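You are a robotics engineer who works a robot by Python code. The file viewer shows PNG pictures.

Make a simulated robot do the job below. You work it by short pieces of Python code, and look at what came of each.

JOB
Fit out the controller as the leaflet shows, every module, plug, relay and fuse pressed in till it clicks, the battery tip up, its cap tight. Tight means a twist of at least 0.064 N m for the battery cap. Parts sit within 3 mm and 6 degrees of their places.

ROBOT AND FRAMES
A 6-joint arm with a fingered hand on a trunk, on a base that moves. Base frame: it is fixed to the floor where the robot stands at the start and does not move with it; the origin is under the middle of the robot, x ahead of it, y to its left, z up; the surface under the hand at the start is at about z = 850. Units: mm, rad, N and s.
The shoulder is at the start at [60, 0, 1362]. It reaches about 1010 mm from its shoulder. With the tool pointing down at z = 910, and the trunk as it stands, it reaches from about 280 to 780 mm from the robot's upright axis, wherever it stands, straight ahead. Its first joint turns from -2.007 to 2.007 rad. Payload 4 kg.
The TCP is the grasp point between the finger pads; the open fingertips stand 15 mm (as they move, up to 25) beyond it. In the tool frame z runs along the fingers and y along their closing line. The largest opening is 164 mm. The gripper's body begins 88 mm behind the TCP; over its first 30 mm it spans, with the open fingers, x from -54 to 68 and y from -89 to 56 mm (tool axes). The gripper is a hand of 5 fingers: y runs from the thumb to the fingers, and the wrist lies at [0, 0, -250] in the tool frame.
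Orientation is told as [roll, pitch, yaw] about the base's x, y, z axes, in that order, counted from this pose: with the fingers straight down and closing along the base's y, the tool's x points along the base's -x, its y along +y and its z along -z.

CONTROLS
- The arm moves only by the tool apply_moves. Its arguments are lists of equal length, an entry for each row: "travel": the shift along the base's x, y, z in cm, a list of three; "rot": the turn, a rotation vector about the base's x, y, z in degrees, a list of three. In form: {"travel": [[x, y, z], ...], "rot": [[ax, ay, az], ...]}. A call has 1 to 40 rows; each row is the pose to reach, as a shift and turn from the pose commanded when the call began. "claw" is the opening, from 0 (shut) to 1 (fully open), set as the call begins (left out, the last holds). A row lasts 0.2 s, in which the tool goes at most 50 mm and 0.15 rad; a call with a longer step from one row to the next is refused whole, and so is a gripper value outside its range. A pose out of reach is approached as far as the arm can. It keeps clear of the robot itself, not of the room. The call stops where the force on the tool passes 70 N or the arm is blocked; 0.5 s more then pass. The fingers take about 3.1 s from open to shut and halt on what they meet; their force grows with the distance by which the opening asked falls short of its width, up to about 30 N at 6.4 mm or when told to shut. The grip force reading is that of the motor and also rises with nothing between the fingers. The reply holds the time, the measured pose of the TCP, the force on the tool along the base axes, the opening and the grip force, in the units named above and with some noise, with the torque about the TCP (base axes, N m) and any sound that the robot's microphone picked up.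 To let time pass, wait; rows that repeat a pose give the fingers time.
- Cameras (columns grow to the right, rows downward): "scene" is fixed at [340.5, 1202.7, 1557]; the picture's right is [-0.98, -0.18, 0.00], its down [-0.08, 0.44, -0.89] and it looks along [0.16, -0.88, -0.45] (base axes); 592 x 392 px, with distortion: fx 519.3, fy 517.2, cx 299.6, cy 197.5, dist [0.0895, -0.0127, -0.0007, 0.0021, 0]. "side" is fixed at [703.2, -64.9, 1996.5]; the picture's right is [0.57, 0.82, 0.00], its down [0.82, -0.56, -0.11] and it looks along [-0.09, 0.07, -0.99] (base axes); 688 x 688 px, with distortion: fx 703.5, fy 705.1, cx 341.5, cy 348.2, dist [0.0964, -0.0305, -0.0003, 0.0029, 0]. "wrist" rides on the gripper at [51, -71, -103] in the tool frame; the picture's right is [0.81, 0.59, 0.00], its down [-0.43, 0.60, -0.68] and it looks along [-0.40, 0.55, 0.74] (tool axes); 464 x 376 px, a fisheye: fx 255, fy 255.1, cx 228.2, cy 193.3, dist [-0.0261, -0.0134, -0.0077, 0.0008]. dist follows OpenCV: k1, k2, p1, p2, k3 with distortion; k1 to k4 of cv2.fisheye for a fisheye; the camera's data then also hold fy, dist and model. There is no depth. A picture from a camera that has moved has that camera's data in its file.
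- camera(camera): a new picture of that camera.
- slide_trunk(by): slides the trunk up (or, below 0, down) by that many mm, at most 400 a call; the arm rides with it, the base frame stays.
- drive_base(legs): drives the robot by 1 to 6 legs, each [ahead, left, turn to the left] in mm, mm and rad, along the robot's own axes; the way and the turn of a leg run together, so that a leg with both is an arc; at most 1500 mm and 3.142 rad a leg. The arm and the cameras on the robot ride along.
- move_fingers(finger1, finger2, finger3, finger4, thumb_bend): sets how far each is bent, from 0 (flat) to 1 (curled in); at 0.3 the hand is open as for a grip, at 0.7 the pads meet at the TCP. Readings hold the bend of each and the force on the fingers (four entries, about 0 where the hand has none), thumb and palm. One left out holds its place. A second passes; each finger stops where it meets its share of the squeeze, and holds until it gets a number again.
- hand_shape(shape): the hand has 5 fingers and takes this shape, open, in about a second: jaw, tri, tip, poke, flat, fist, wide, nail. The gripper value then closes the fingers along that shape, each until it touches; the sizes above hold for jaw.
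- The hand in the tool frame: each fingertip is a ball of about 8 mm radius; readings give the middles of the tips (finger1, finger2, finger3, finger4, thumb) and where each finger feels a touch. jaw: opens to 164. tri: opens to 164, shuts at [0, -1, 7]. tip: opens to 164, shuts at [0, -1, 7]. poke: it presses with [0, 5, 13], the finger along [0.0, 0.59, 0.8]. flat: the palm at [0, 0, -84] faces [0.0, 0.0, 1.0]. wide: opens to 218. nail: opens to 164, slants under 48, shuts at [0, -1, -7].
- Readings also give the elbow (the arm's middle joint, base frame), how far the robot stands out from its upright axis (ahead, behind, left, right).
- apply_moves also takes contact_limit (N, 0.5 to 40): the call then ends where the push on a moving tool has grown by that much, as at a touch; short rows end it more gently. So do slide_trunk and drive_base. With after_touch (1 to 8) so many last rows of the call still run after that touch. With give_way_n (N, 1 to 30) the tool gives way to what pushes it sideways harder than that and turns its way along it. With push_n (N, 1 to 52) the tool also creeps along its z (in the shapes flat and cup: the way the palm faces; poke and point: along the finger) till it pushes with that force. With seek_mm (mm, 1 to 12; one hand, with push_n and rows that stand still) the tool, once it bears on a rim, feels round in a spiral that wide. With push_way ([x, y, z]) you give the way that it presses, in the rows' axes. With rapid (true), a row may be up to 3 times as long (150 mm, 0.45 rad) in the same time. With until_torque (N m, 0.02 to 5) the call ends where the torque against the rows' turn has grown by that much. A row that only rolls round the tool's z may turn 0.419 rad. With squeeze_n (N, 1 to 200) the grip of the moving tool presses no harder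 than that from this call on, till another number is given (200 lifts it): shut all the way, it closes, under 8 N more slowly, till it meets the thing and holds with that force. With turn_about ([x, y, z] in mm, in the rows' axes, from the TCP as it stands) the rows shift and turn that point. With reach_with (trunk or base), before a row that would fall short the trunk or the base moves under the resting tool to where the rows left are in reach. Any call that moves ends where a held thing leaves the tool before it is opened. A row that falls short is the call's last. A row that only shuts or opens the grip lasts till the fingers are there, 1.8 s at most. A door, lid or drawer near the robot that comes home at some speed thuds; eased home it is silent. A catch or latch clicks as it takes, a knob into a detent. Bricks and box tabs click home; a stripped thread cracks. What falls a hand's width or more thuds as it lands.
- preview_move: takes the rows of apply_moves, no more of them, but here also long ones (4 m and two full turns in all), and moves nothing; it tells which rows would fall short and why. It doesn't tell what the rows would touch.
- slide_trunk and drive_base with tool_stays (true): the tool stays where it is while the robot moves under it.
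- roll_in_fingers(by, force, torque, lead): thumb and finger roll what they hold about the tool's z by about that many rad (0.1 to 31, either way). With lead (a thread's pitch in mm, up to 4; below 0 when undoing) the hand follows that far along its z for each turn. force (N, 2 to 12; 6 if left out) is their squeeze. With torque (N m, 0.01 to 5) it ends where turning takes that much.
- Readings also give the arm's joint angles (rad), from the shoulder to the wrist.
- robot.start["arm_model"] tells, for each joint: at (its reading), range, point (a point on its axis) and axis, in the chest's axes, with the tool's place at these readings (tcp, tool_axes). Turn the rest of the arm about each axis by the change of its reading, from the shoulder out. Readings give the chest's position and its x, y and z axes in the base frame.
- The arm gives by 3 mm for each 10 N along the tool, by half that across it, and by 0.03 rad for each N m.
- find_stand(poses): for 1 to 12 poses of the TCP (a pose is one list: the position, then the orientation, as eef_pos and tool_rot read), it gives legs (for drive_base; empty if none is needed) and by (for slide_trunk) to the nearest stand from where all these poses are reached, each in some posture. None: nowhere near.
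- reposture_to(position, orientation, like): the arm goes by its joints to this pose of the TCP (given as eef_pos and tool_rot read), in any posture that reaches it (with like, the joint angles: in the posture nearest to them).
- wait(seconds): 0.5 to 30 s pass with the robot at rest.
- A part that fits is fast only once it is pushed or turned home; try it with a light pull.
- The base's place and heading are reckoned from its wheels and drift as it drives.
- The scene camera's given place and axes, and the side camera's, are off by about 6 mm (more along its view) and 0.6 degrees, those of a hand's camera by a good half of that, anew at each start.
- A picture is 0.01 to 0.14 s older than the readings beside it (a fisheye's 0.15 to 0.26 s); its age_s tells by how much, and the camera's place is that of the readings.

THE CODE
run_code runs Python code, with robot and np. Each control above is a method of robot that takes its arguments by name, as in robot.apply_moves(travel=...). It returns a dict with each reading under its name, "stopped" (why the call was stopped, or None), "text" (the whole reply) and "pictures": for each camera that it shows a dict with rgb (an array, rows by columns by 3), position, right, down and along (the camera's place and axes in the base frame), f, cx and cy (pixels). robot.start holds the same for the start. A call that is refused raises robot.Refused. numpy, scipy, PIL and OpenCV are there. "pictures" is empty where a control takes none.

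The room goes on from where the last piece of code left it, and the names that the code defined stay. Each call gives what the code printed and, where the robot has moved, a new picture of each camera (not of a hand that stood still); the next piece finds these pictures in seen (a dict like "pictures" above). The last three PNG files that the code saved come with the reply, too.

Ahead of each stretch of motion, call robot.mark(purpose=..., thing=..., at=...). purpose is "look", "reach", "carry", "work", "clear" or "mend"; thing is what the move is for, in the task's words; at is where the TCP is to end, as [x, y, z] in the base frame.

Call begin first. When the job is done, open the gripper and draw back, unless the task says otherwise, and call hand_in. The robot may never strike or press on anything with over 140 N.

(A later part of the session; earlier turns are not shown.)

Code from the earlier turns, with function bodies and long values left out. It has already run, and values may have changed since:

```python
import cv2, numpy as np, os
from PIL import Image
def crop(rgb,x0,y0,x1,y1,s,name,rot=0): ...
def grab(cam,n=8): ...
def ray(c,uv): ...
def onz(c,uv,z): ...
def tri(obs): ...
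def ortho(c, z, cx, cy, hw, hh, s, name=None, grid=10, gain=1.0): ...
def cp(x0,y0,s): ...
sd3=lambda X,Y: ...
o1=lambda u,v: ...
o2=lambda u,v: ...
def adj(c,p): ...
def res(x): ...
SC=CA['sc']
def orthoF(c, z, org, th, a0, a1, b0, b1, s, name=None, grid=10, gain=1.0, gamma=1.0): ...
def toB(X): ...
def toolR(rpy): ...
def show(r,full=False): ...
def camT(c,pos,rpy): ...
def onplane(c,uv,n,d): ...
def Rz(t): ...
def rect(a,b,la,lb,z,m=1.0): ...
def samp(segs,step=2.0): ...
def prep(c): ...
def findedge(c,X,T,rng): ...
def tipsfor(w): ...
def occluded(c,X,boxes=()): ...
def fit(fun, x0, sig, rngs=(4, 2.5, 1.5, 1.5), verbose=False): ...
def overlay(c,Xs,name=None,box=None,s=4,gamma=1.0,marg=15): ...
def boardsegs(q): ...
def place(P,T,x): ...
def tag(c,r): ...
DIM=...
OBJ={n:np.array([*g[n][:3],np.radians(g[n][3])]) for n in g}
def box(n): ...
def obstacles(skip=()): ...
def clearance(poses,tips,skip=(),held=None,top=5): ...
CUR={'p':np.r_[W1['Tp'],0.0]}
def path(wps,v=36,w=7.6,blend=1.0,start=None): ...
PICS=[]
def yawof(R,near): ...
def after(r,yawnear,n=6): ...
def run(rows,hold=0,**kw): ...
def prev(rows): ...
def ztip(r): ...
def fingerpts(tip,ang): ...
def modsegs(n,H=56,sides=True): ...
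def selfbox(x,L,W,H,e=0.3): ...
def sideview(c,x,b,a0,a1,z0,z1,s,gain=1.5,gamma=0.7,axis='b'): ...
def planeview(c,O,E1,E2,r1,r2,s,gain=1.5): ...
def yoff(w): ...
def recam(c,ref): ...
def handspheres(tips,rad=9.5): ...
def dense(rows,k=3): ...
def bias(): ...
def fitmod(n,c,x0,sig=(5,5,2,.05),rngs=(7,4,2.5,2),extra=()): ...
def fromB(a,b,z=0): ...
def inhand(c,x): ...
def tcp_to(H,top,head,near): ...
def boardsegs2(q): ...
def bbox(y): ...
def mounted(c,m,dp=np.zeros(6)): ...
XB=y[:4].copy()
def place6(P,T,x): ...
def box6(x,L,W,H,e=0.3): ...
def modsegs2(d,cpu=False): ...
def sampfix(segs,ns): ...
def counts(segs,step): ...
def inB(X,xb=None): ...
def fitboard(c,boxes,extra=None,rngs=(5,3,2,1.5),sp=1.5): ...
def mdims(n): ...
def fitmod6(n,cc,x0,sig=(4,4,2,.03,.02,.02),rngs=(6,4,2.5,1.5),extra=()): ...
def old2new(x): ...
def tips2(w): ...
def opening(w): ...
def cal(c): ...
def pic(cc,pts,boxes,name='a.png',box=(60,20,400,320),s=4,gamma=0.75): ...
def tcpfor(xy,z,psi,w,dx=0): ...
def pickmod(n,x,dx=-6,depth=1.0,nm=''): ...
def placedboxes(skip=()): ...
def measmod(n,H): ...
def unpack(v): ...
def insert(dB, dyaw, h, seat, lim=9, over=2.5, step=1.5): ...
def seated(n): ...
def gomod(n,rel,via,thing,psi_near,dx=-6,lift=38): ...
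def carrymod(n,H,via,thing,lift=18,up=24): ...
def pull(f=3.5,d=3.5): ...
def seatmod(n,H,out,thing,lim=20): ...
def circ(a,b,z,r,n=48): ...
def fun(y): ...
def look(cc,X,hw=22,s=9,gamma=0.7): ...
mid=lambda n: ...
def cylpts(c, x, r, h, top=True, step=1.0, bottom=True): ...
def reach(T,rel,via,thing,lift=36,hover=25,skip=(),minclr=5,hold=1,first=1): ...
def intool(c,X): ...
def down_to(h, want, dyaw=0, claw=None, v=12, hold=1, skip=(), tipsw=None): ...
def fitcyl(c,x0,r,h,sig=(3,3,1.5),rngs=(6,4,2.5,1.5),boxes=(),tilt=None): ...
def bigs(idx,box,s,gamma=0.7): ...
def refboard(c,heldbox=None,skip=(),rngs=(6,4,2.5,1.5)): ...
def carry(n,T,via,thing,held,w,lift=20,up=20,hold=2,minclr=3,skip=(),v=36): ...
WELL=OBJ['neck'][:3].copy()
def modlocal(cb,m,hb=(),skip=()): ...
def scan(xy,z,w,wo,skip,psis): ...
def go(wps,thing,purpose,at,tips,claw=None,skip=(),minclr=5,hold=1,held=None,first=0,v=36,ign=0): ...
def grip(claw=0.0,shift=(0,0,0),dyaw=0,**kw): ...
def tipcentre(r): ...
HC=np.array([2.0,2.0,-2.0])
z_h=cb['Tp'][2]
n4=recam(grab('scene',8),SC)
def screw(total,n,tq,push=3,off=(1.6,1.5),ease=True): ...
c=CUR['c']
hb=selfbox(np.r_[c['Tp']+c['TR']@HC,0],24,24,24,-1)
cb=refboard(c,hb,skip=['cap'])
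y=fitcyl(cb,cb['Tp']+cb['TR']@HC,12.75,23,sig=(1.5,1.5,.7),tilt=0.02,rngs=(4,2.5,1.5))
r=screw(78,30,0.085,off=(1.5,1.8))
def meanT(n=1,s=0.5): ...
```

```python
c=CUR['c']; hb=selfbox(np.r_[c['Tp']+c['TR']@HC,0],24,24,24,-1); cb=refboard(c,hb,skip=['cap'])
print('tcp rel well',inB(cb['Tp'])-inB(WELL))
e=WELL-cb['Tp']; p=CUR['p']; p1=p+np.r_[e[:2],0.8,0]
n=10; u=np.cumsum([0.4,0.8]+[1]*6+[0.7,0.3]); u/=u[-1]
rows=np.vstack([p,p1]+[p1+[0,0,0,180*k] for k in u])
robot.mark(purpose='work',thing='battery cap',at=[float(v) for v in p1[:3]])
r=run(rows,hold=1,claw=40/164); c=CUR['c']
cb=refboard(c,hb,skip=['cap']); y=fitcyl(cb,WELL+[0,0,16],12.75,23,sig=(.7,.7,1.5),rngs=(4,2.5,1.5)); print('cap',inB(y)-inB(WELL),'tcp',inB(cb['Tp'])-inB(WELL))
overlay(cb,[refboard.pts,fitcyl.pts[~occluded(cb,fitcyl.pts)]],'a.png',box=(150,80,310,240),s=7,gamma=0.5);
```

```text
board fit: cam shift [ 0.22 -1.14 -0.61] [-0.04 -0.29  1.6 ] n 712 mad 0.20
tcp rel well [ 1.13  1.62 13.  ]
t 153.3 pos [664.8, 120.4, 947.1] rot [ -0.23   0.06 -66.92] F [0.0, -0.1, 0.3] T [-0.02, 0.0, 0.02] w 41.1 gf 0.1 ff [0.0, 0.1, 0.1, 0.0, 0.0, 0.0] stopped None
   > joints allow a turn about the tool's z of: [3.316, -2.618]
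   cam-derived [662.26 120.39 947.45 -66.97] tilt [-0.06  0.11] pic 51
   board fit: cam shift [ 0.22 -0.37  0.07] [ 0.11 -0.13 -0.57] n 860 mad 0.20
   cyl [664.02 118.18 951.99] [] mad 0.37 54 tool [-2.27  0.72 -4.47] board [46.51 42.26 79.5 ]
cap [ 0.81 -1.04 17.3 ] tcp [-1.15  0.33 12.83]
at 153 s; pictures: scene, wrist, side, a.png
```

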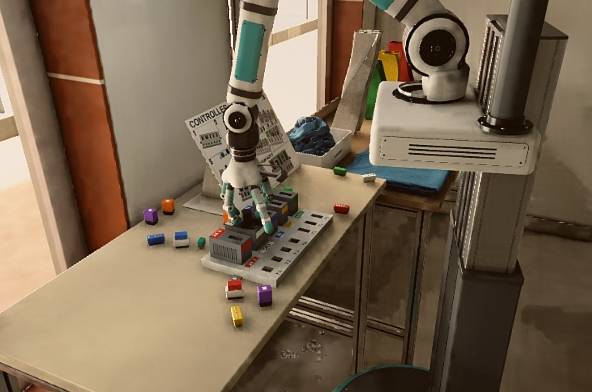

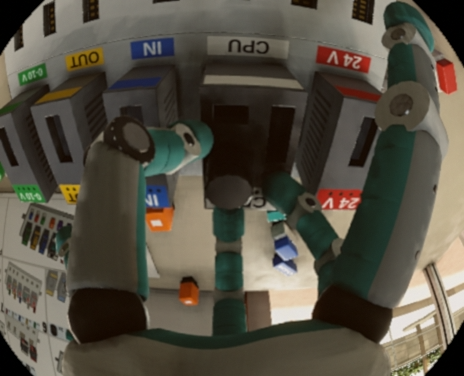

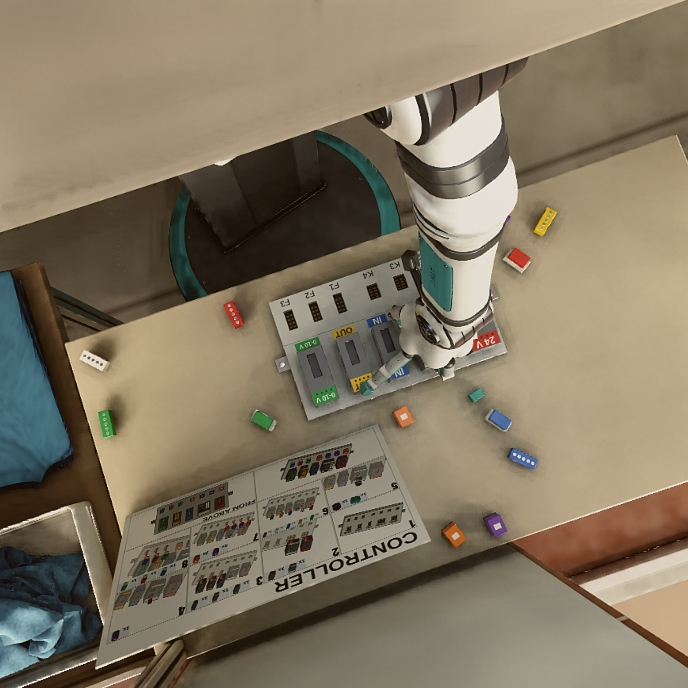

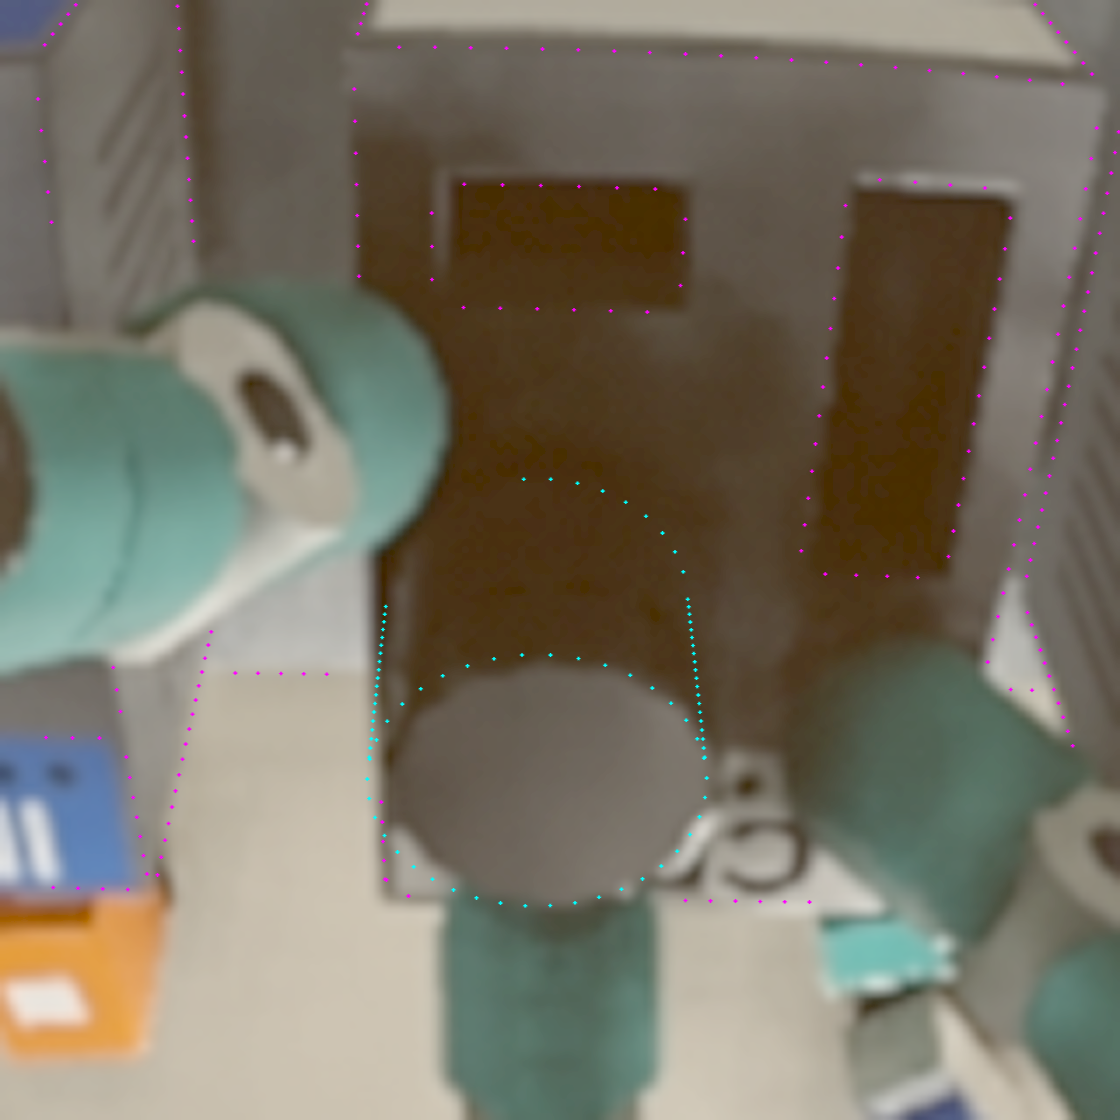

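```python
r=grip(0.0,squeeze_n=10); c=CUR['c']; tc,R_=tipcentre(r); print(tc,R_)
cb=refboard(c,hb,skip=['cap']); o=cb['TR'].T@(WELL-cb['Tp']); print('well in tool',o)
if r['grasp_force']>7:
    r=screw(120,40,0.085,off=tuple(0.6*o[:2]+0.4*tc)); print(r['text'])
```

```text
t 154.8 pos [664.8, 120.5, 946.6] rot [ -0.23  -0.06 -67.15] F [0.1, 0.0, -0.4] T [0.01, 0.03, -0.03] w 19.6 gf 7.1 ff [0.0, 4.3, 3.9, 0.0, 6.2, 0.0] stopped None
   > mean force: [-0.01, 0.25, 0.17]
   > touch: [-, [8.4, 10.2, 7.6], [-6.3, 9.7, 5.7], -, [0.0, -12.4, 6.3]]
   > joints allow a turn about the tool's z of: [3.316, -2.618]
   cam-derived [663.31 119.86 947.79 -67.15] tilt [-0.14  0.11] pic 52
   tips [[105.9, -33.5, -4.5], [11.3, 14.7, 7.4], [-11.4, 15.1, 6.6], [-106.2, -33.9, -5.0], [-0.7, -17.0, 7.1]] [0.12, 0.65, 0.65, 0.12, 0.65]
[-0.3   0.97] 17.97272098827142
   board fit: cam shift [-0.73  0.11 -0.64] [ 0.12 -0.08 -0.  ] n 840 mad 0.19
well in tool [-0.89  0.64 12.46]
t 163.2 pos [664.7, 121.2, 945.7] rot [  0.17  -0.06 172.8 ] F [-1.2, 0.5, 3.7] T [0.0, 0.03, 0.02] w 20.2 gf 10.6 ff [0.0, 6.2, 6.9, 0.0, 10.5, 0.0] stopped None
   > touch: [-, [6.5, 9.6, 6.5], [-8.1, 9.6, 5.9], -, [0.1, -11.9, 5.3]]
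   > joints allow a turn about the tool's z of: [1.222, -4.712]
   cam-derived [ 663.66  119.68  945.8  -187.25] tilt [-0.13  0.24] pic 53
   turned 120.2 dz -3.3 [[88.9, -28.8, 5.0], [11.7, 13.9, 5.7], [-11.1, 14.6, 5.6], [-89.4, -28.9, 5.2], [-0.4, -16.3, 6.3]] (array([-0.1 ,  1.11]), np.float64(17.407761345735995))
t: 163.2
eef_pos: [664.7, 121.2, 945.7]
tool_rot: [0.003, -0.001, 3.016]
contact_force: [-1.2, 0.5, 3.7]
ft_torque: [0.0, 0.03, 0.02]
grip_width: 20.2
grasp_force: 10.6
shape: tri
bend: [0.27, 0.65, 0.65, 0.27, 0.65]
finger forces: [0.0, 6.2, 6.9, 0.0, 10.5, 0.0]
fingertips: [[88.9, -28.8, 5.0], [11.7, 13.9, 5.7], [-11.1, 14.6, 5.6], [-89.4, -28.9, 5.2], [-0.4, -16.3, 6.3]]
touch: [-, [6.5, 9.6, 6.5], [-8.1, 9.6, 5.9], -, [0.1, -11.9, 5.3]]
joint angles: [-0.052, 0.791, 0.0, 2.135, -0.005, 0.216, 1.756]
elbow: [539.8, 113.8, 1580.3]
joints allow a turn about the tool's z of: [1.222, -4.712]
trunk travel left (down, up): [-890.0, 100.0]
robot x, y, heading: [200.3, 101.6, -0.001]
stands out: [566.0, 340.0, 308.0, 308.0]
chest position: [202.5, 100.2, 1361.5]
chest axes: [[1.0, 0.0, -0.0012], [-0.0001, 1.0, -0.001], [0.0012, 0.001, 1.0]]
at 163 s; pictures: scene, wrist, side
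```

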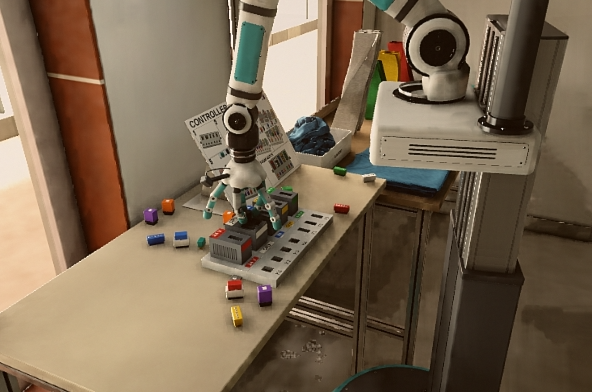

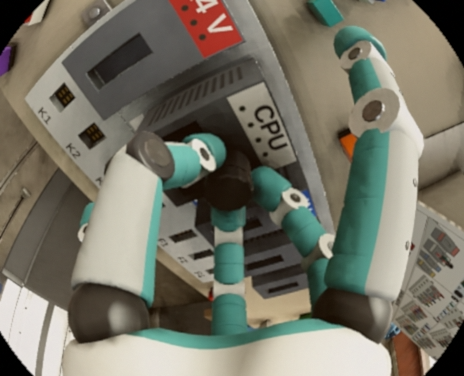

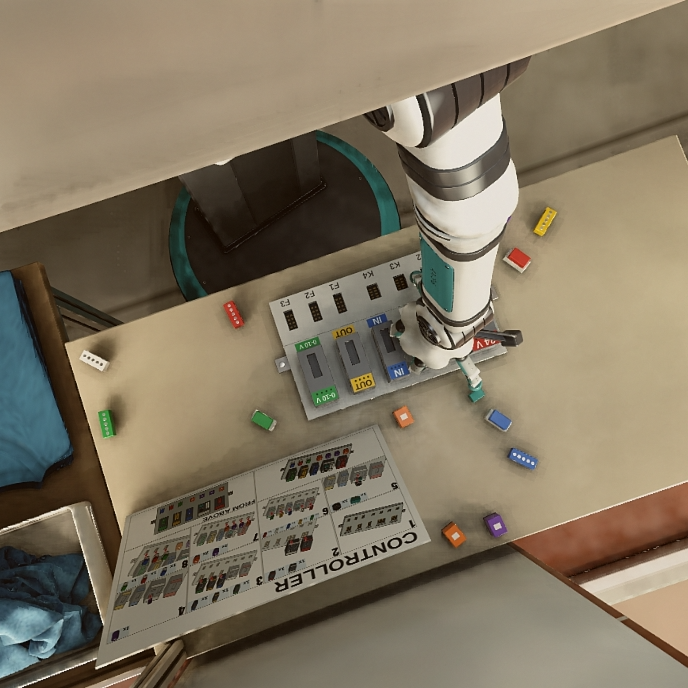

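```python
def capz(i):
    c=PICS[i]; hb=selfbox(np.r_[WELL+[0,0,17],0],24,24,24,-1); cb=refboard(c,hb,skip=['cap'],rngs=(10,6,4,2.5,1.5))
    xc=modlocal(cb,'cpu',[hb],['cap']); well=place6(np.array([[4.2,-12.2,7.6]]),np.zeros((1,3)),xc)[0][0]
    y=fitcyl(cb,well+[0,0,16.5],12.6,22,sig=(.15,.15,3),rngs=(5,3,1.5)); print('PIC',i,'cap top over rim %.2f'%(y[2]-well[2]),'tcp',inB(cb['Tp'])-inB(well))
    return overlay(cb,[fitcyl.pts[~occluded(cb,fitcyl.pts)]],None,box=(185,130,280,225),s=5,gamma=0.5)
import io,contextlib
ims=[]
for i in (48,49,50,51,52,53):
    buf=io.StringIO()
    with contextlib.redirect_stdout(buf): ims.append(capz(i))
    print(buf.getvalue().split('\n')[-2])
Image.fromarray(np.vstack([np.hstack(ims[:3]),np.hstack(ims[3:])])).save('a.png')
n4=recam(grab('scene',8),SC); crop(n4['rgb'],215,185,285,255,14,'b.png')
```

```text
PIC 48 cap top over rim 19.89 tcp [ 1.77  1.56 16.94]
PIC 49 cap top over rim 18.21 tcp [-1.9   0.46 13.7 ]
PIC 50 cap top over rim 18.15 tcp [ 1.1   1.18 12.97]
PIC 51 cap top over rim 19.33 tcp [ 0.42  0.36 12.6 ]
PIC 52 cap top over rim 19.18 tcp [ 0.57  0.21 12.29]
PIC 53 cap top over rim 17.72 tcp [ 0.78  0.74 11.  ]
at 163 s; pictures: a.png, b.png
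```

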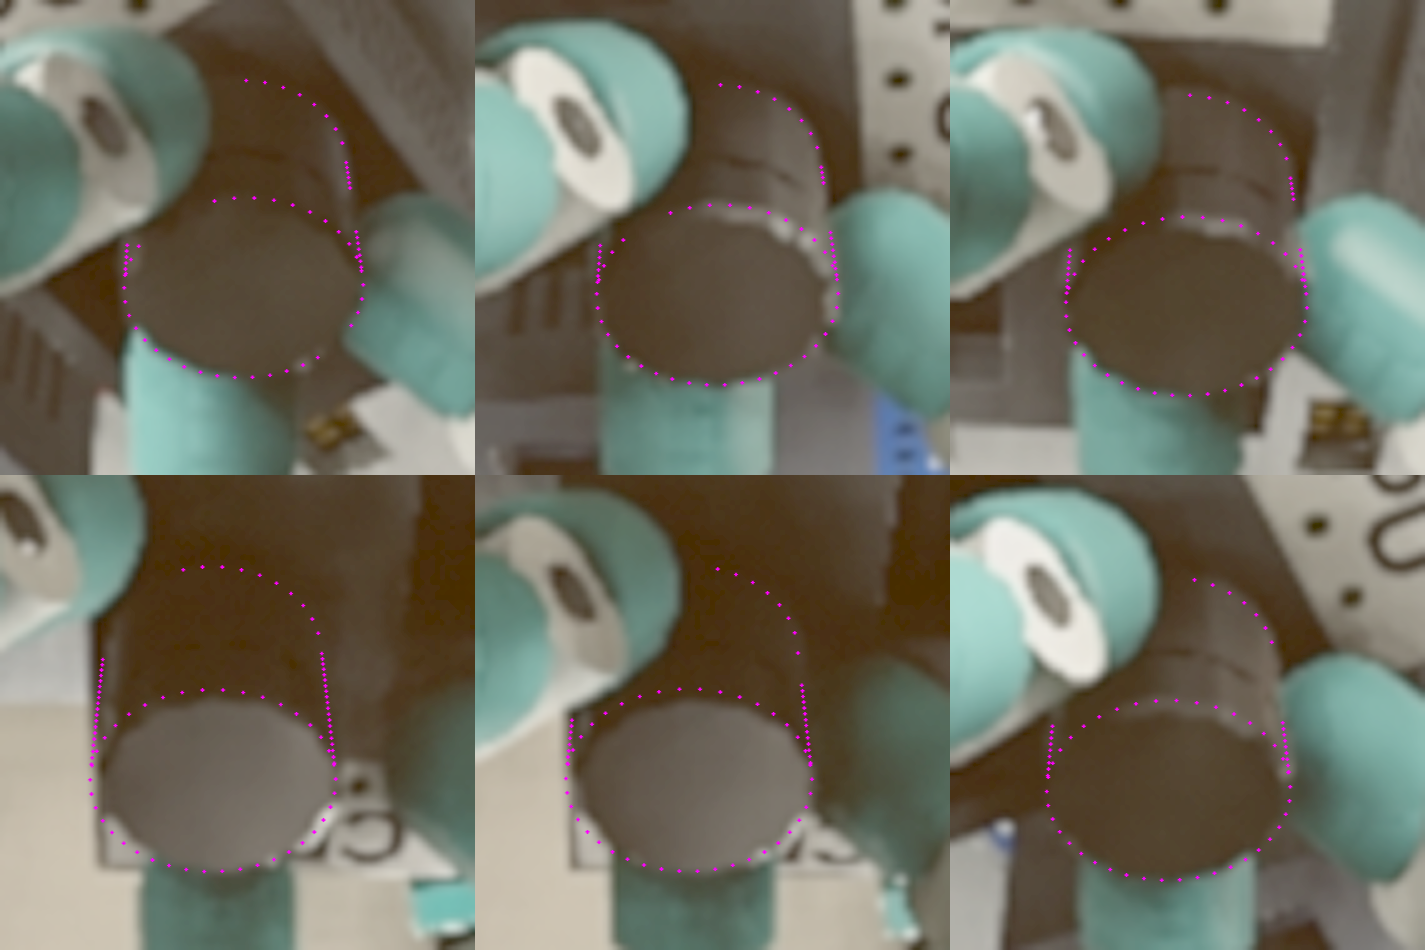

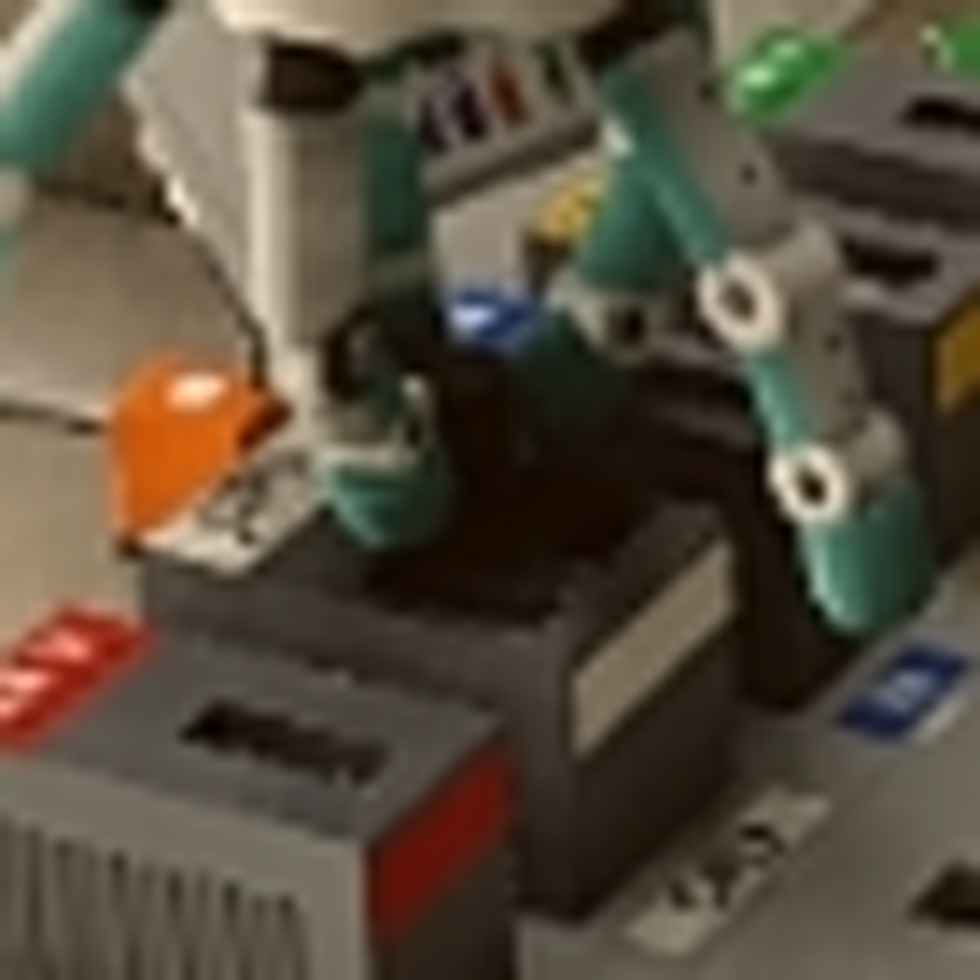

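```python
r=screw(66,17,0.085,push=1.5,off=(0.0,1.0))
if not r['stopped']:
    ok=pull(2.5,3.0)
```

```text
t 167.0 pos [665.5, 121.4, 945.7] rot [  0.23   0.23 106.97] F [-2.3, 1.7, 2.8] T [0.0, 0.01, 0.0] w 18.9 gf 10.2 ff [0.0, 7.2, 6.7, 0.0, 9.1, 0.0] stopped None
   > touch: [-, [7.5, 10.3, 7.3], [-8.3, 11.2, 6.8], -, [0.0, -10.8, 6.2]]
   > joints allow a turn about the tool's z of: [0.0, -5.934]
   cam-derived [ 665.57  119.93  945.46 -252.92] tilt [-0.21  0.18] pic 54
   turned 65.7 dz -0.3 [[88.9, -28.8, 5.0], [11.1, 15.2, 6.3], [-10.4, 15.5, 6.6], [-89.7, -28.7, 5.5], [-0.8, -16.3, 7.3]] (array([0.15, 1.34]), np.float64(17.66300697988475))
t 167.9 pos [666.7, 121.3, 946.8] rot [  0.23   0.23 107.2 ] F [-1.1, 1.3, -0.3] T [-0.01, -0.03, -0.01] w 18.5 gf 10.8 ff [0.0, 5.6, 5.2, 0.1, 8.0, 0.1] stopped None
   > touch: [-, [7.8, 9.5, 6.3], [-8.8, 11.1, 7.0], -, [0.3, -11.0, 6.1]]
   > joints allow a turn about the tool's z of: [0.0, -5.934]
   cam-derived [ 665.09  119.97  946.7  -252.77] tilt [-0.24  0.08] pic 55
   rose 1.24 CHECK
at 168 s; pictures: scene, wrist, side
```

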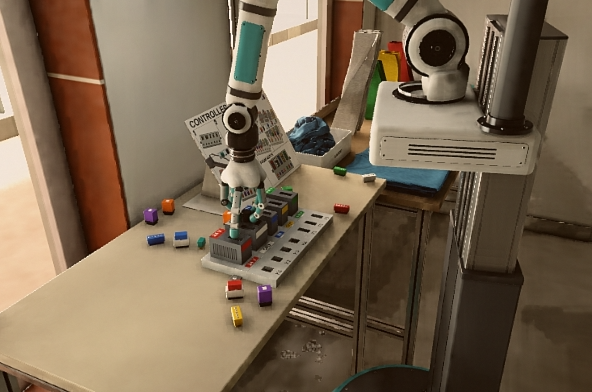

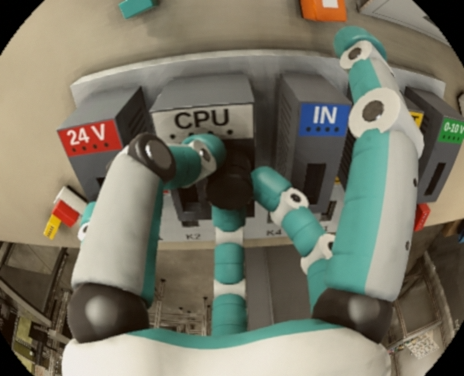

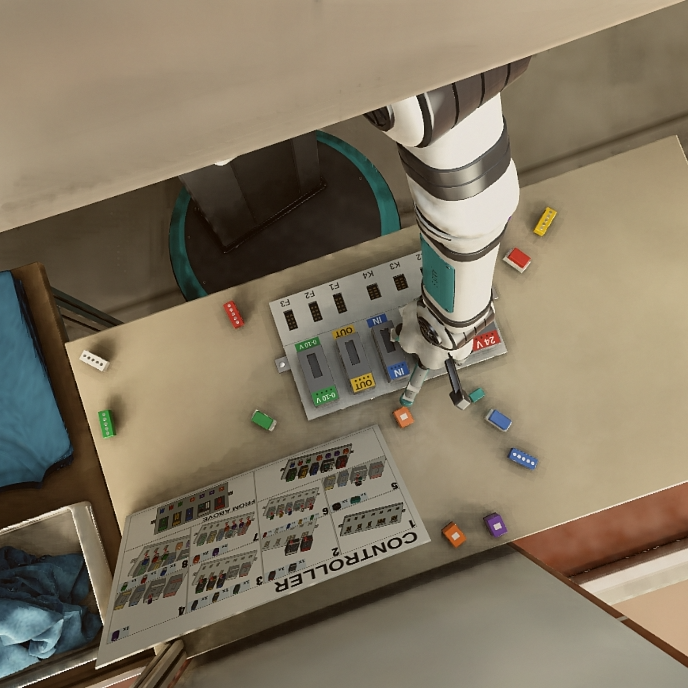

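```python
ok=pull(2.5,4.0)
ims=[]
for i in (50,54,55,56):
    buf=io.StringIO()
    with contextlib.redirect_stdout(buf): ims.append(capz(i))
    print(buf.getvalue().split('\n')[-2])
Image.fromarray(np.hstack(ims)).save('a.png')
```

```text
t 168.8 pos [666.6, 121.2, 946.5] rot [  0.23   0.23 107.2 ] F [-1.4, 0.3, 0.2] T [0.01, 0.03, 0.03] w 17.8 gf 9.6 ff [0.0, 6.0, 6.1, 0.1, 9.0, 0.0] stopped stopped in row 2: the force on the tool changed by as much as was asked; the commanded pose now lies on the row's line, as far along as the tool got
   > touch: [-, [7.0, 9.7, 7.2], [-8.4, 11.0, 7.2], -, [-0.8, -11.2, 7.2]]
   > joints allow a turn about the tool's z of: [0.0, -5.934]
   > stopped in row 2: the force on the tool changed by as much as was asked; the commanded pose now lies on the row's line, as far along as the tool got
   cam-derived [ 664.89  119.84  946.49 -252.74] tilt [-0.23  0.07] pic 56
   rose -0.21 HOLDS
PIC 50 cap top over rim 18.15 tcp [ 1.1   1.18 12.97]
PIC 54 cap top over rim 17.09 tcp [ 1.8   0.05 10.58]
PIC 55 cap top over rim 16.99 tcp [ 1.66 -0.11 11.67]
PIC 56 cap top over rim 16.98 tcp [ 1.47 -0.21 11.53]
at 169 s; pictures: scene, wrist, side, a.png
```

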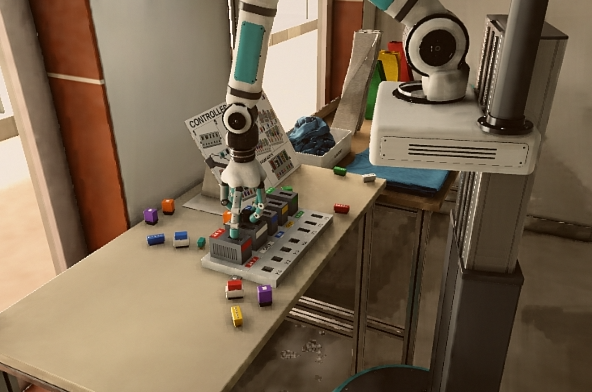

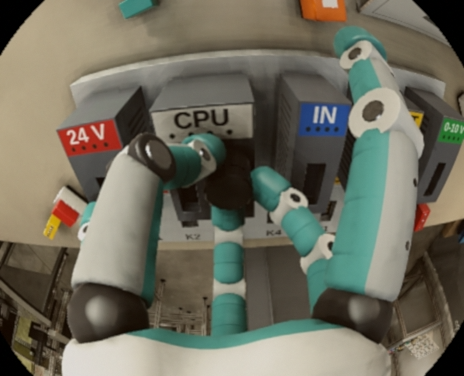

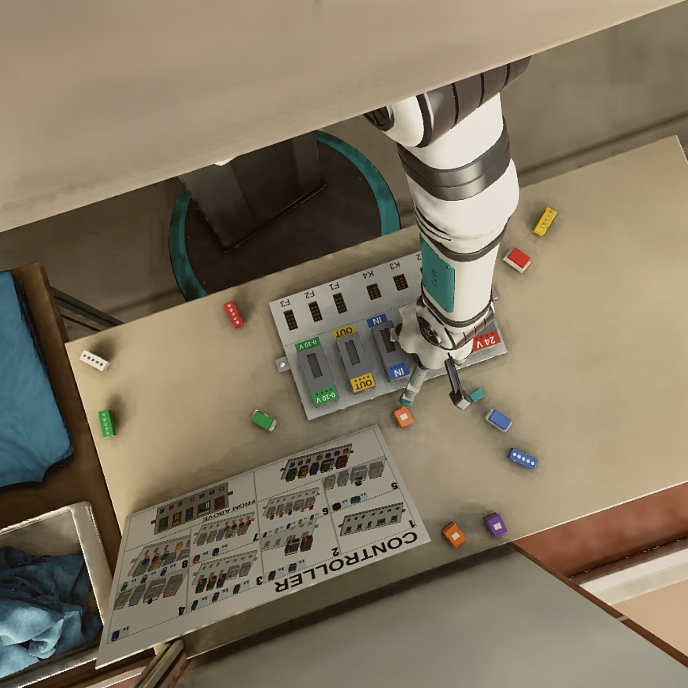

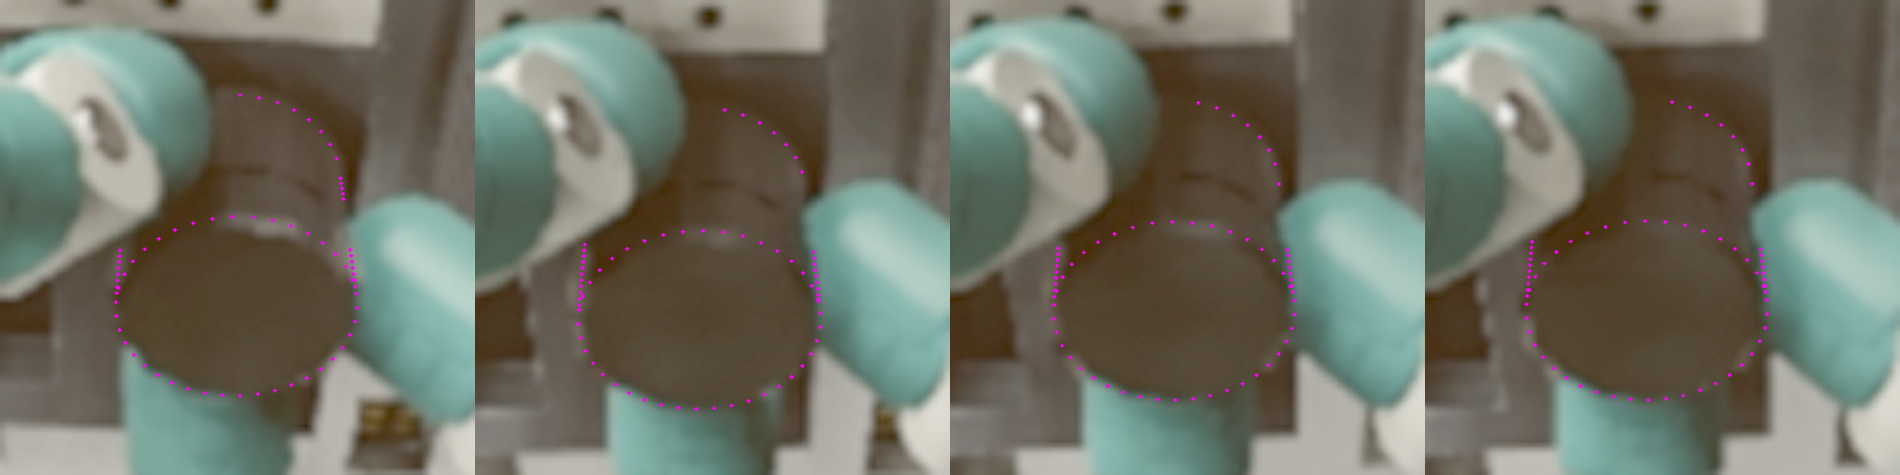

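```python
def regrip(back,dz):
    c=CUR['c']; cb=refboard(c,hb,skip=['cap']); e=WELL-cb['Tp']; p=CUR['p']; p1=p+np.r_[e[:2]*0.8,dz,0]
    n=int(np.ceil(back/22.5))+2; w=np.ones(n); w[[0,1,-2,-1]]=[0.4,0.8,0.7,0.3]; u=np.cumsum(w)/w.sum()
    r=run(np.vstack([p,p1]+[p1+[0,0,0,back*k] for k in u]),claw=40/164)
    r=grip(0.0,squeeze_n=10); c=CUR['c']; tc,R_=tipcentre(r)
    cb=refboard(c,hb,skip=['cap']); o=cb['TR'].T@(WELL-cb['Tp']); print('well in tool',o,tc); return tuple(0.6*o[:2]+0.4*tc),r
robot.mark(purpose='work',thing='battery cap',at=[float(v) for v in WELL+[0,0,13]])
off,r=regrip(300,2.0)
if r['grasp_force']>6:
    r=screw(200,40,0.085,push=1.5,off=off); print(r['text'])
```

```text
board fit: cam shift [ 0.02 -1.13 -0.09] [-0.1  -0.14 -0.19] n 769 mad 0.19
t 173.9 pos [665.2, 121.0, 949.1] rot [-0.23  0.   47.1 ] F [0.6, -0.1, -0.5] T [0.0, 0.01, 0.01] w 39.4 gf 0.0 ff [0.1, 0.1, 0.0, 0.0, 0.0, 0.1] stopped None
   > joints allow a turn about the tool's z of: [5.236, -0.698]
   cam-derived [665.36 120.6  949.59  47.17] tilt [-0.04 -0.17] pic 57
t 175.6 pos [664.0, 121.3, 947.9] rot [-0.17  0.   46.75] F [-1.5, 0.2, 0.0] T [0.01, 0.04, -0.03] w 20.1 gf 7.4 ff [0.0, 5.1, 4.3, 0.0, 5.7, 0.0] stopped None
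   > mean force: [-0.94, 0.28, -0.01]
   > touch: [-, [7.7, 10.4, 6.3], [-5.3, 10.6, 6.0], -, [-0.4, -13.3, 5.6]]
   > joints allow a turn about the tool's z of: [5.236, -0.698]
   cam-derived [664.28 120.79 949.05  46.85] tilt [-0.09 -0.03] pic 58
   tips [[100.2, -32.8, -1.2], [11.1, 15.3, 6.8], [-11.2, 14.9, 7.5], [-101.9, -32.8, -2.0], [0.3, -17.9, 6.5]] [0.17, 0.64, 0.65, 0.16, 0.64]
   board fit: cam shift [-0.81 -1.24 -0.01] [-0.04  0.01  0.04] n 603 mad 0.17
well in tool [ 0.07 -0.11 14.36] [0.21 0.49]
t 184.0 pos [664.4, 120.2, 945.7] rot [  -0.11   -0.11 -153.27] F [-1.8, -3.1, 0.4] T [-0.07, 0.0, 0.04] w 21.9 gf 9.7 ff [0.0, 7.0, 5.7, 0.1, 8.8, 0.0] stopped None
   > touch: [-, [8.1, 9.0, 5.7], [-6.1, 10.1, 6.5], -, [0.0, -13.0, 4.4]]
   > joints allow a turn about the tool's z of: [1.92, -4.189]
   cam-derived [ 662.84  120.56  947.13 -153.29] tilt [ 0.11 -0.03] pic 59
   turned 200.5 dz -1.4 [[88.4, -29.0, 5.3], [10.7, 13.8, 6.7], [-10.1, 14.5, 5.6], [-89.6, -29.3, 4.9], [-0.1, -18.4, 5.0]] (array([-0.19, -0.46]), np.float64(17.942143207894993))
t: 184.0
eef_pos: [664.4, 120.2, 945.7]
tool_rot: [-0.002, -0.002, -2.675]
contact_force: [-1.8, -3.1, 0.4]
ft_torque: [-0.07, 0.0, 0.04]
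grip_width: 21.9
grasp_force: 9.7
shape: tri
bend: [0.28, 0.65, 0.66, 0.27, 0.64]
finger forces: [0.0, 7.0, 5.7, 0.1, 8.8, 0.0]
fingertips: [[88.4, -29.0, 5.3], [10.7, 13.8, 6.7], [-10.1, 14.5, 5.6], [-89.6, -29.3, 4.9], [-0.1, -18.4, 5.0]]
touch: [-, [8.1, 9.0, 5.7], [-6.1, 10.1, 6.5], -, [0.0, -13.0, 4.4]]
joint angles: [-0.051, 0.787, 0.0, 2.14, 0.012, 0.215, 1.143]
elbow: [540.2, 113.2, 1585.3]
joints allow a turn about the tool's z of: [1.92, -4.189]
trunk travel left (down, up): [-890.0, 100.0]
robot x, y, heading: [200.3, 101.6, -0.001]
stands out: [541.0, 340.0, 308.0, 308.0]
chest position: [203.6, 100.0, 1361.6]
chest axes: [[1.0, 0.0, -0.0013], [0.0, 1.0, -0.0005], [0.0013, 0.0005, 1.0]]
at 184 s; pictures: scene, wrist, side
```

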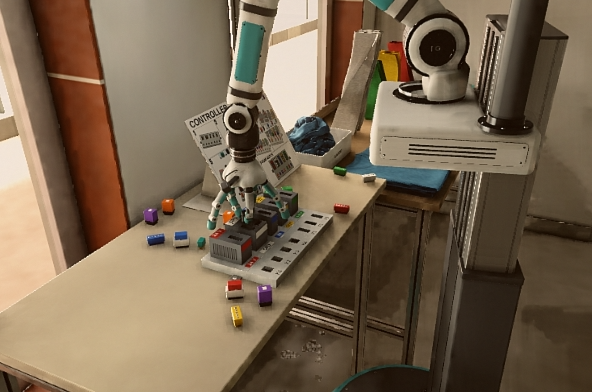

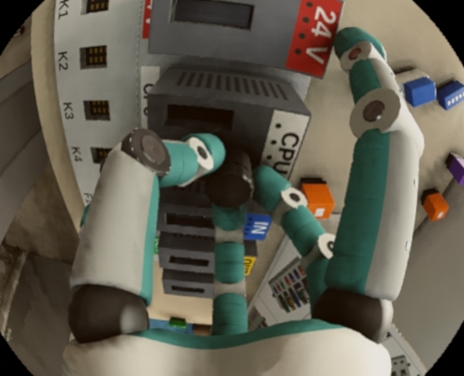

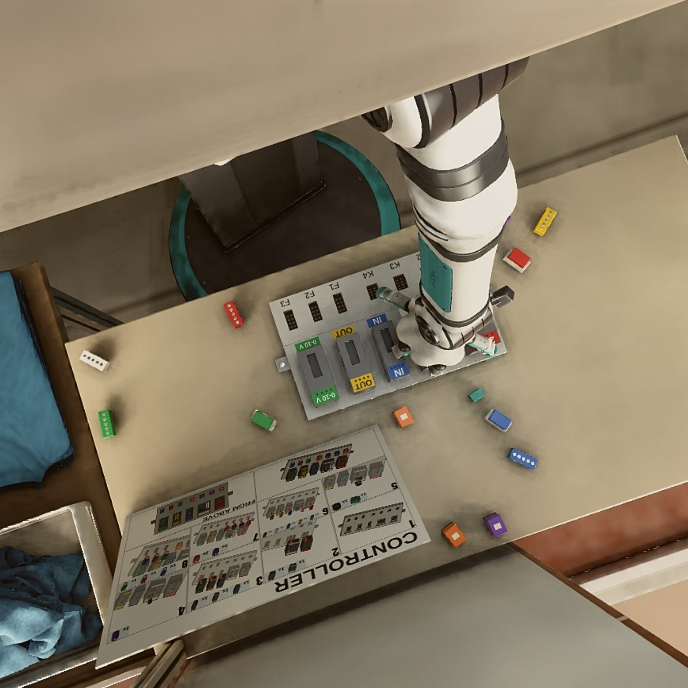

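```python
import inspect
robot.mark(purpose='work',thing='battery cap',at=[663.0,120.5,946.5])
r=screw(98,30,0.10,push=1.5,off=(0,0))
Image.fromarray(capz(len(PICS)-1)).save('a.png')
```

```text
t 187.1 pos [664.6, 120.1, 945.3] rot [  0.23  -0.06 177.1 ] F [0.4, -0.5, -0.4] T [-0.02, -0.02, 0.14] w 21.4 gf 10.5 ff [0.0, 6.2, 6.6, 0.0, 10.1, 0.0] stopped stopped in row 11: the torque grew by the amount asked; the commanded pose is now the measured one
   > touch: [-, [8.3, 8.7, 6.0], [-7.6, 10.0, 5.8], -, [-0.3, -12.9, 5.4]]
   > joints allow a turn about the tool's z of: [1.222, -4.712]
   > stopped in row 11: the torque grew by the amount asked; the commanded pose is now the measured one
   cam-derived [ 664.44  119.75  945.24 -182.79] tilt [-0.29  0.1 ] pic 60
   turned 29.5 dz -1.9 [[88.4, -29.0, 5.3], [10.9, 13.5, 6.7], [-9.2, 14.6, 6.2], [-89.6, -29.3, 4.9], [0.2, -19.1, 5.8]] (array([ 0.03, -0.99]), np.float64(18.113567847471003))
   board fit: cam shift [-0.35 -0.71  0.47] [ 0.01 -0.18 -0.34] n 781 mad 0.15
   cpu [662.63 132.25 927.  ] [-14.99  -0.09   0.1 ] n 249 mad 0.12 | board [41.5  55.48 54.51] dyaw 0.11
   cyl [663.14 119.69 950.9 ] [] mad 0.36 42 tool [-0.97 -0.56 -5.2 ] board [45.27 43.49 78.41]
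PIC 60 cap top over rim 16.28 tcp [ 0.61 -0.19 11.09]
at 187 s; pictures: scene, wrist, side, a.png
```

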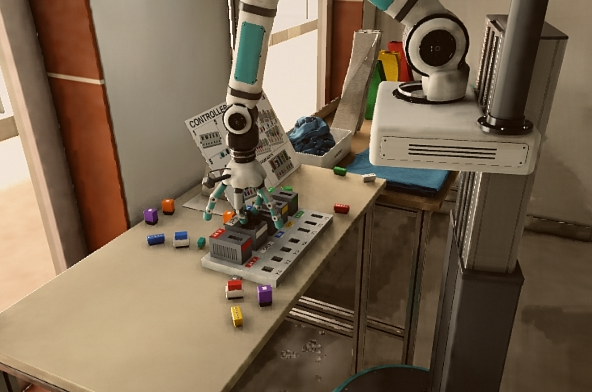

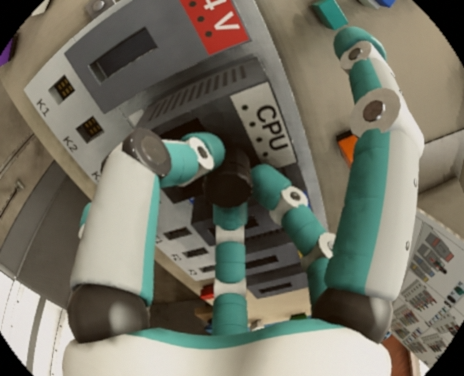

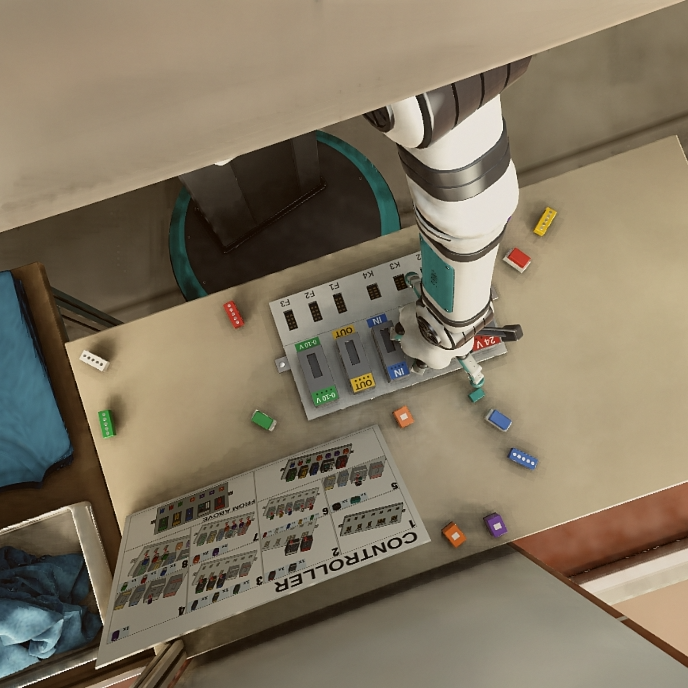

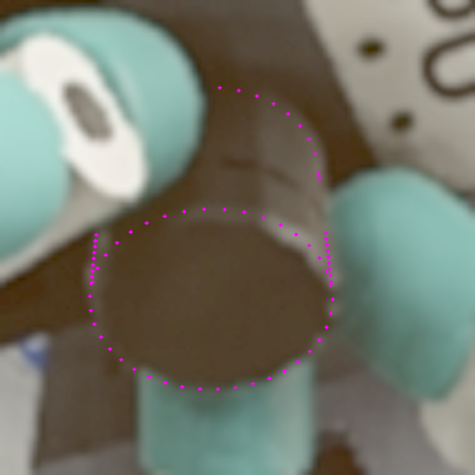

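```python
r=robot.wait(seconds=0.6); show(r); print(r['fingertips'])
Image.fromarray(bigs([58,59,60],(170,110,300,240),3,0.5)).save('a.png')
```

```text
t 187.7 pos [664.6, 120.1, 945.3] rot [  0.23  -0.06 177.1 ] F [-0.2, -0.1, -1.5] T [-0.08, 0.01, 0.15] w 21.2 gf 10.9 ff [0.0, 6.0, 6.7, 0.0, 9.9, 0.0] stopped None
   > mean force: [-0.24, -0.44, 0.06]
   > touch: [-, [8.1, 8.3, 6.1], [-7.7, 9.8, 6.6], -, [0.5, -13.0, 4.5]]
[[88.4, -29.0, 5.3], [10.7, 13.7, 7.5], [-9.2, 14.6, 6.2], [-89.6, -29.3, 4.9], [0.2, -19.1, 5.8]]
at 188 s; pictures: scene, wrist, side, a.png
```

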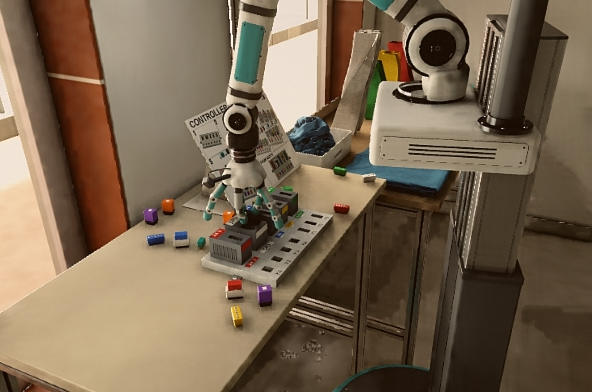

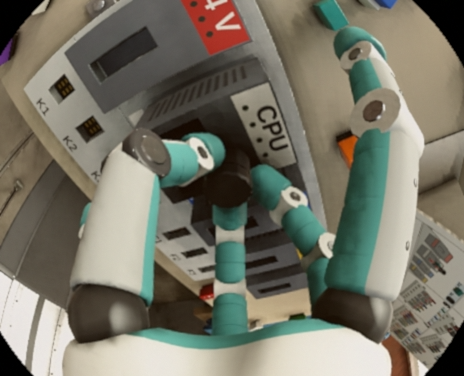

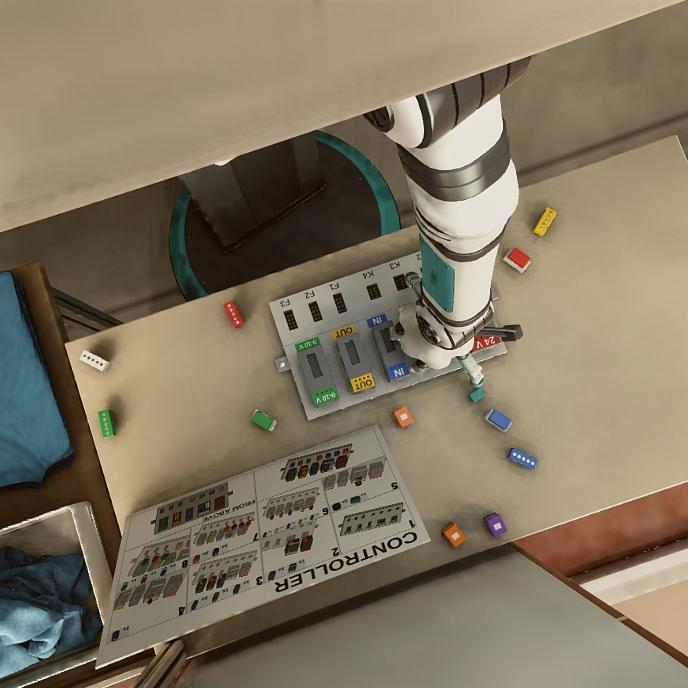

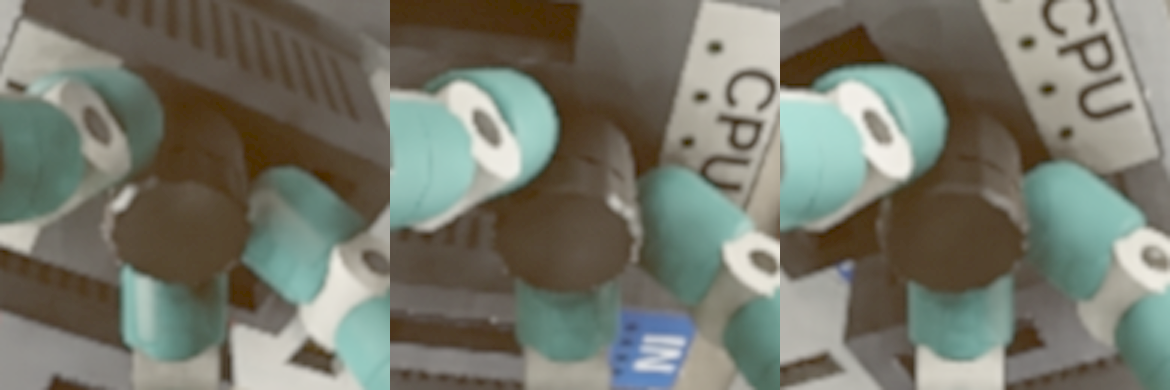

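```python
OBJ['cap']=np.r_[WELL+[0,0,16.3],XB[3]]; DIM['cap']=(25.5,25.5,23)
D=[]
for c in PICS:
    if 'rd' in c:
        for i in range(5):
            t=c['tips'][i]; b=c['rd']['bend']; 
            D.append((i,b[i] if not isinstance(b,dict) else list(b.values())[i],np.hypot(t[0],t[1]),t[2],c['rd']['finger forces'][i]))
D=np.array(D)
for i in (0,1,4):
    d=D[(D[:,0]==i)&(D[:,4]==0)]; d=d[np.argsort(d[:,1])]; _,k=np.unique(np.round(d[:,1],2),return_index=True); print(i); print(d[k][:,1:4].tolist())
print(robot.start['text'][:1500])
```

```text
0
[[0.0, 119.1547732992682, -11.9], [0.02, 115.81096666551056, -8.3], [0.08, 114.571244210753, -7.2], [0.12, 111.07231878375458, -4.5], [0.17, 104.8353470924764, 0.1], [0.18, 104.92530676628971, -0.2], [0.19, 100.76358469209002, 2.0], [0.21, 100.94087378262584, 2.5], [0.25, 96.386409830432, 3.7], [0.27, 94.65204699318446, 4.2], [0.28, 93.03526213216149, 5.3]]
1
[[0.3, 89.86578881866002, 7.2], [0.5, 48.8205899185989, 6.1], [0.53, 43.40564479419699, 5.9], [0.54, 40.22362489880791, 5.8], [0.57, 34.711669507530175, 6.2], [0.58, 31.860006277463288, 6.2], [0.59, 31.51586901863885, 6.0], [0.6, 29.68113879216901, 5.7]]
4
[[0.5, 49.20040650238573, 6.6], [0.51, 46.2, 5.5], [0.53, 42.20296198135861, 5.8], [0.54, 39.70012594438461, 6.4], [0.57, 34.20058479032193, 7.5], [0.58, 32.50753758745808, 5.9], [0.59, 30.90792778560219, 7.7], [0.6, 26.301710970961565, 5.9]]
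t: 0.0
eef_pos: [395.6, -297.6, 1188.1]
tool_rot: [0.0, 0.0, -0.002]
contact_force: [0.3, 0.3, -0.6]
ft_torque: [-0.02, 0.0, 0.02]
grip_width: 164.1
grasp_force: 0.1
shape: jaw
bend: [0.3, 0.3, 0.3, 0.3, 0.3]
finger forces: [0.0, 0.0, 0.1, 0.0, 0.1, 0.1]
fingertips: [[84.9, -27.8, 7.2], [53.1, 72.5, 7.2], [-52.5, 72.6, 7.8], [-85.8, -28.7, 6.7], [0.0, -89.3, 6.9]]
joint angles: [0.723, 0.267, 0.0, 2.073, 0.0, 0.803, -2.293]
elbow: [158.4, -86.9, 1690.2]
trunk travel left (down, up): [-890.0, 100.0]
robot x, y, heading: [-2.8, -0.9, 0.001]
stands out: [494.0, 308.0, 308.0, 396.0]
chest position: [1.2, -0.8, 1360.7]
chest axes: [[1.0, 0.0, -0.0008], [0.0, 1.0, 0.0002], [0.0008, -0.0002, 1.0]]
at 188 s; pictures: none, as the robot has not moved
```

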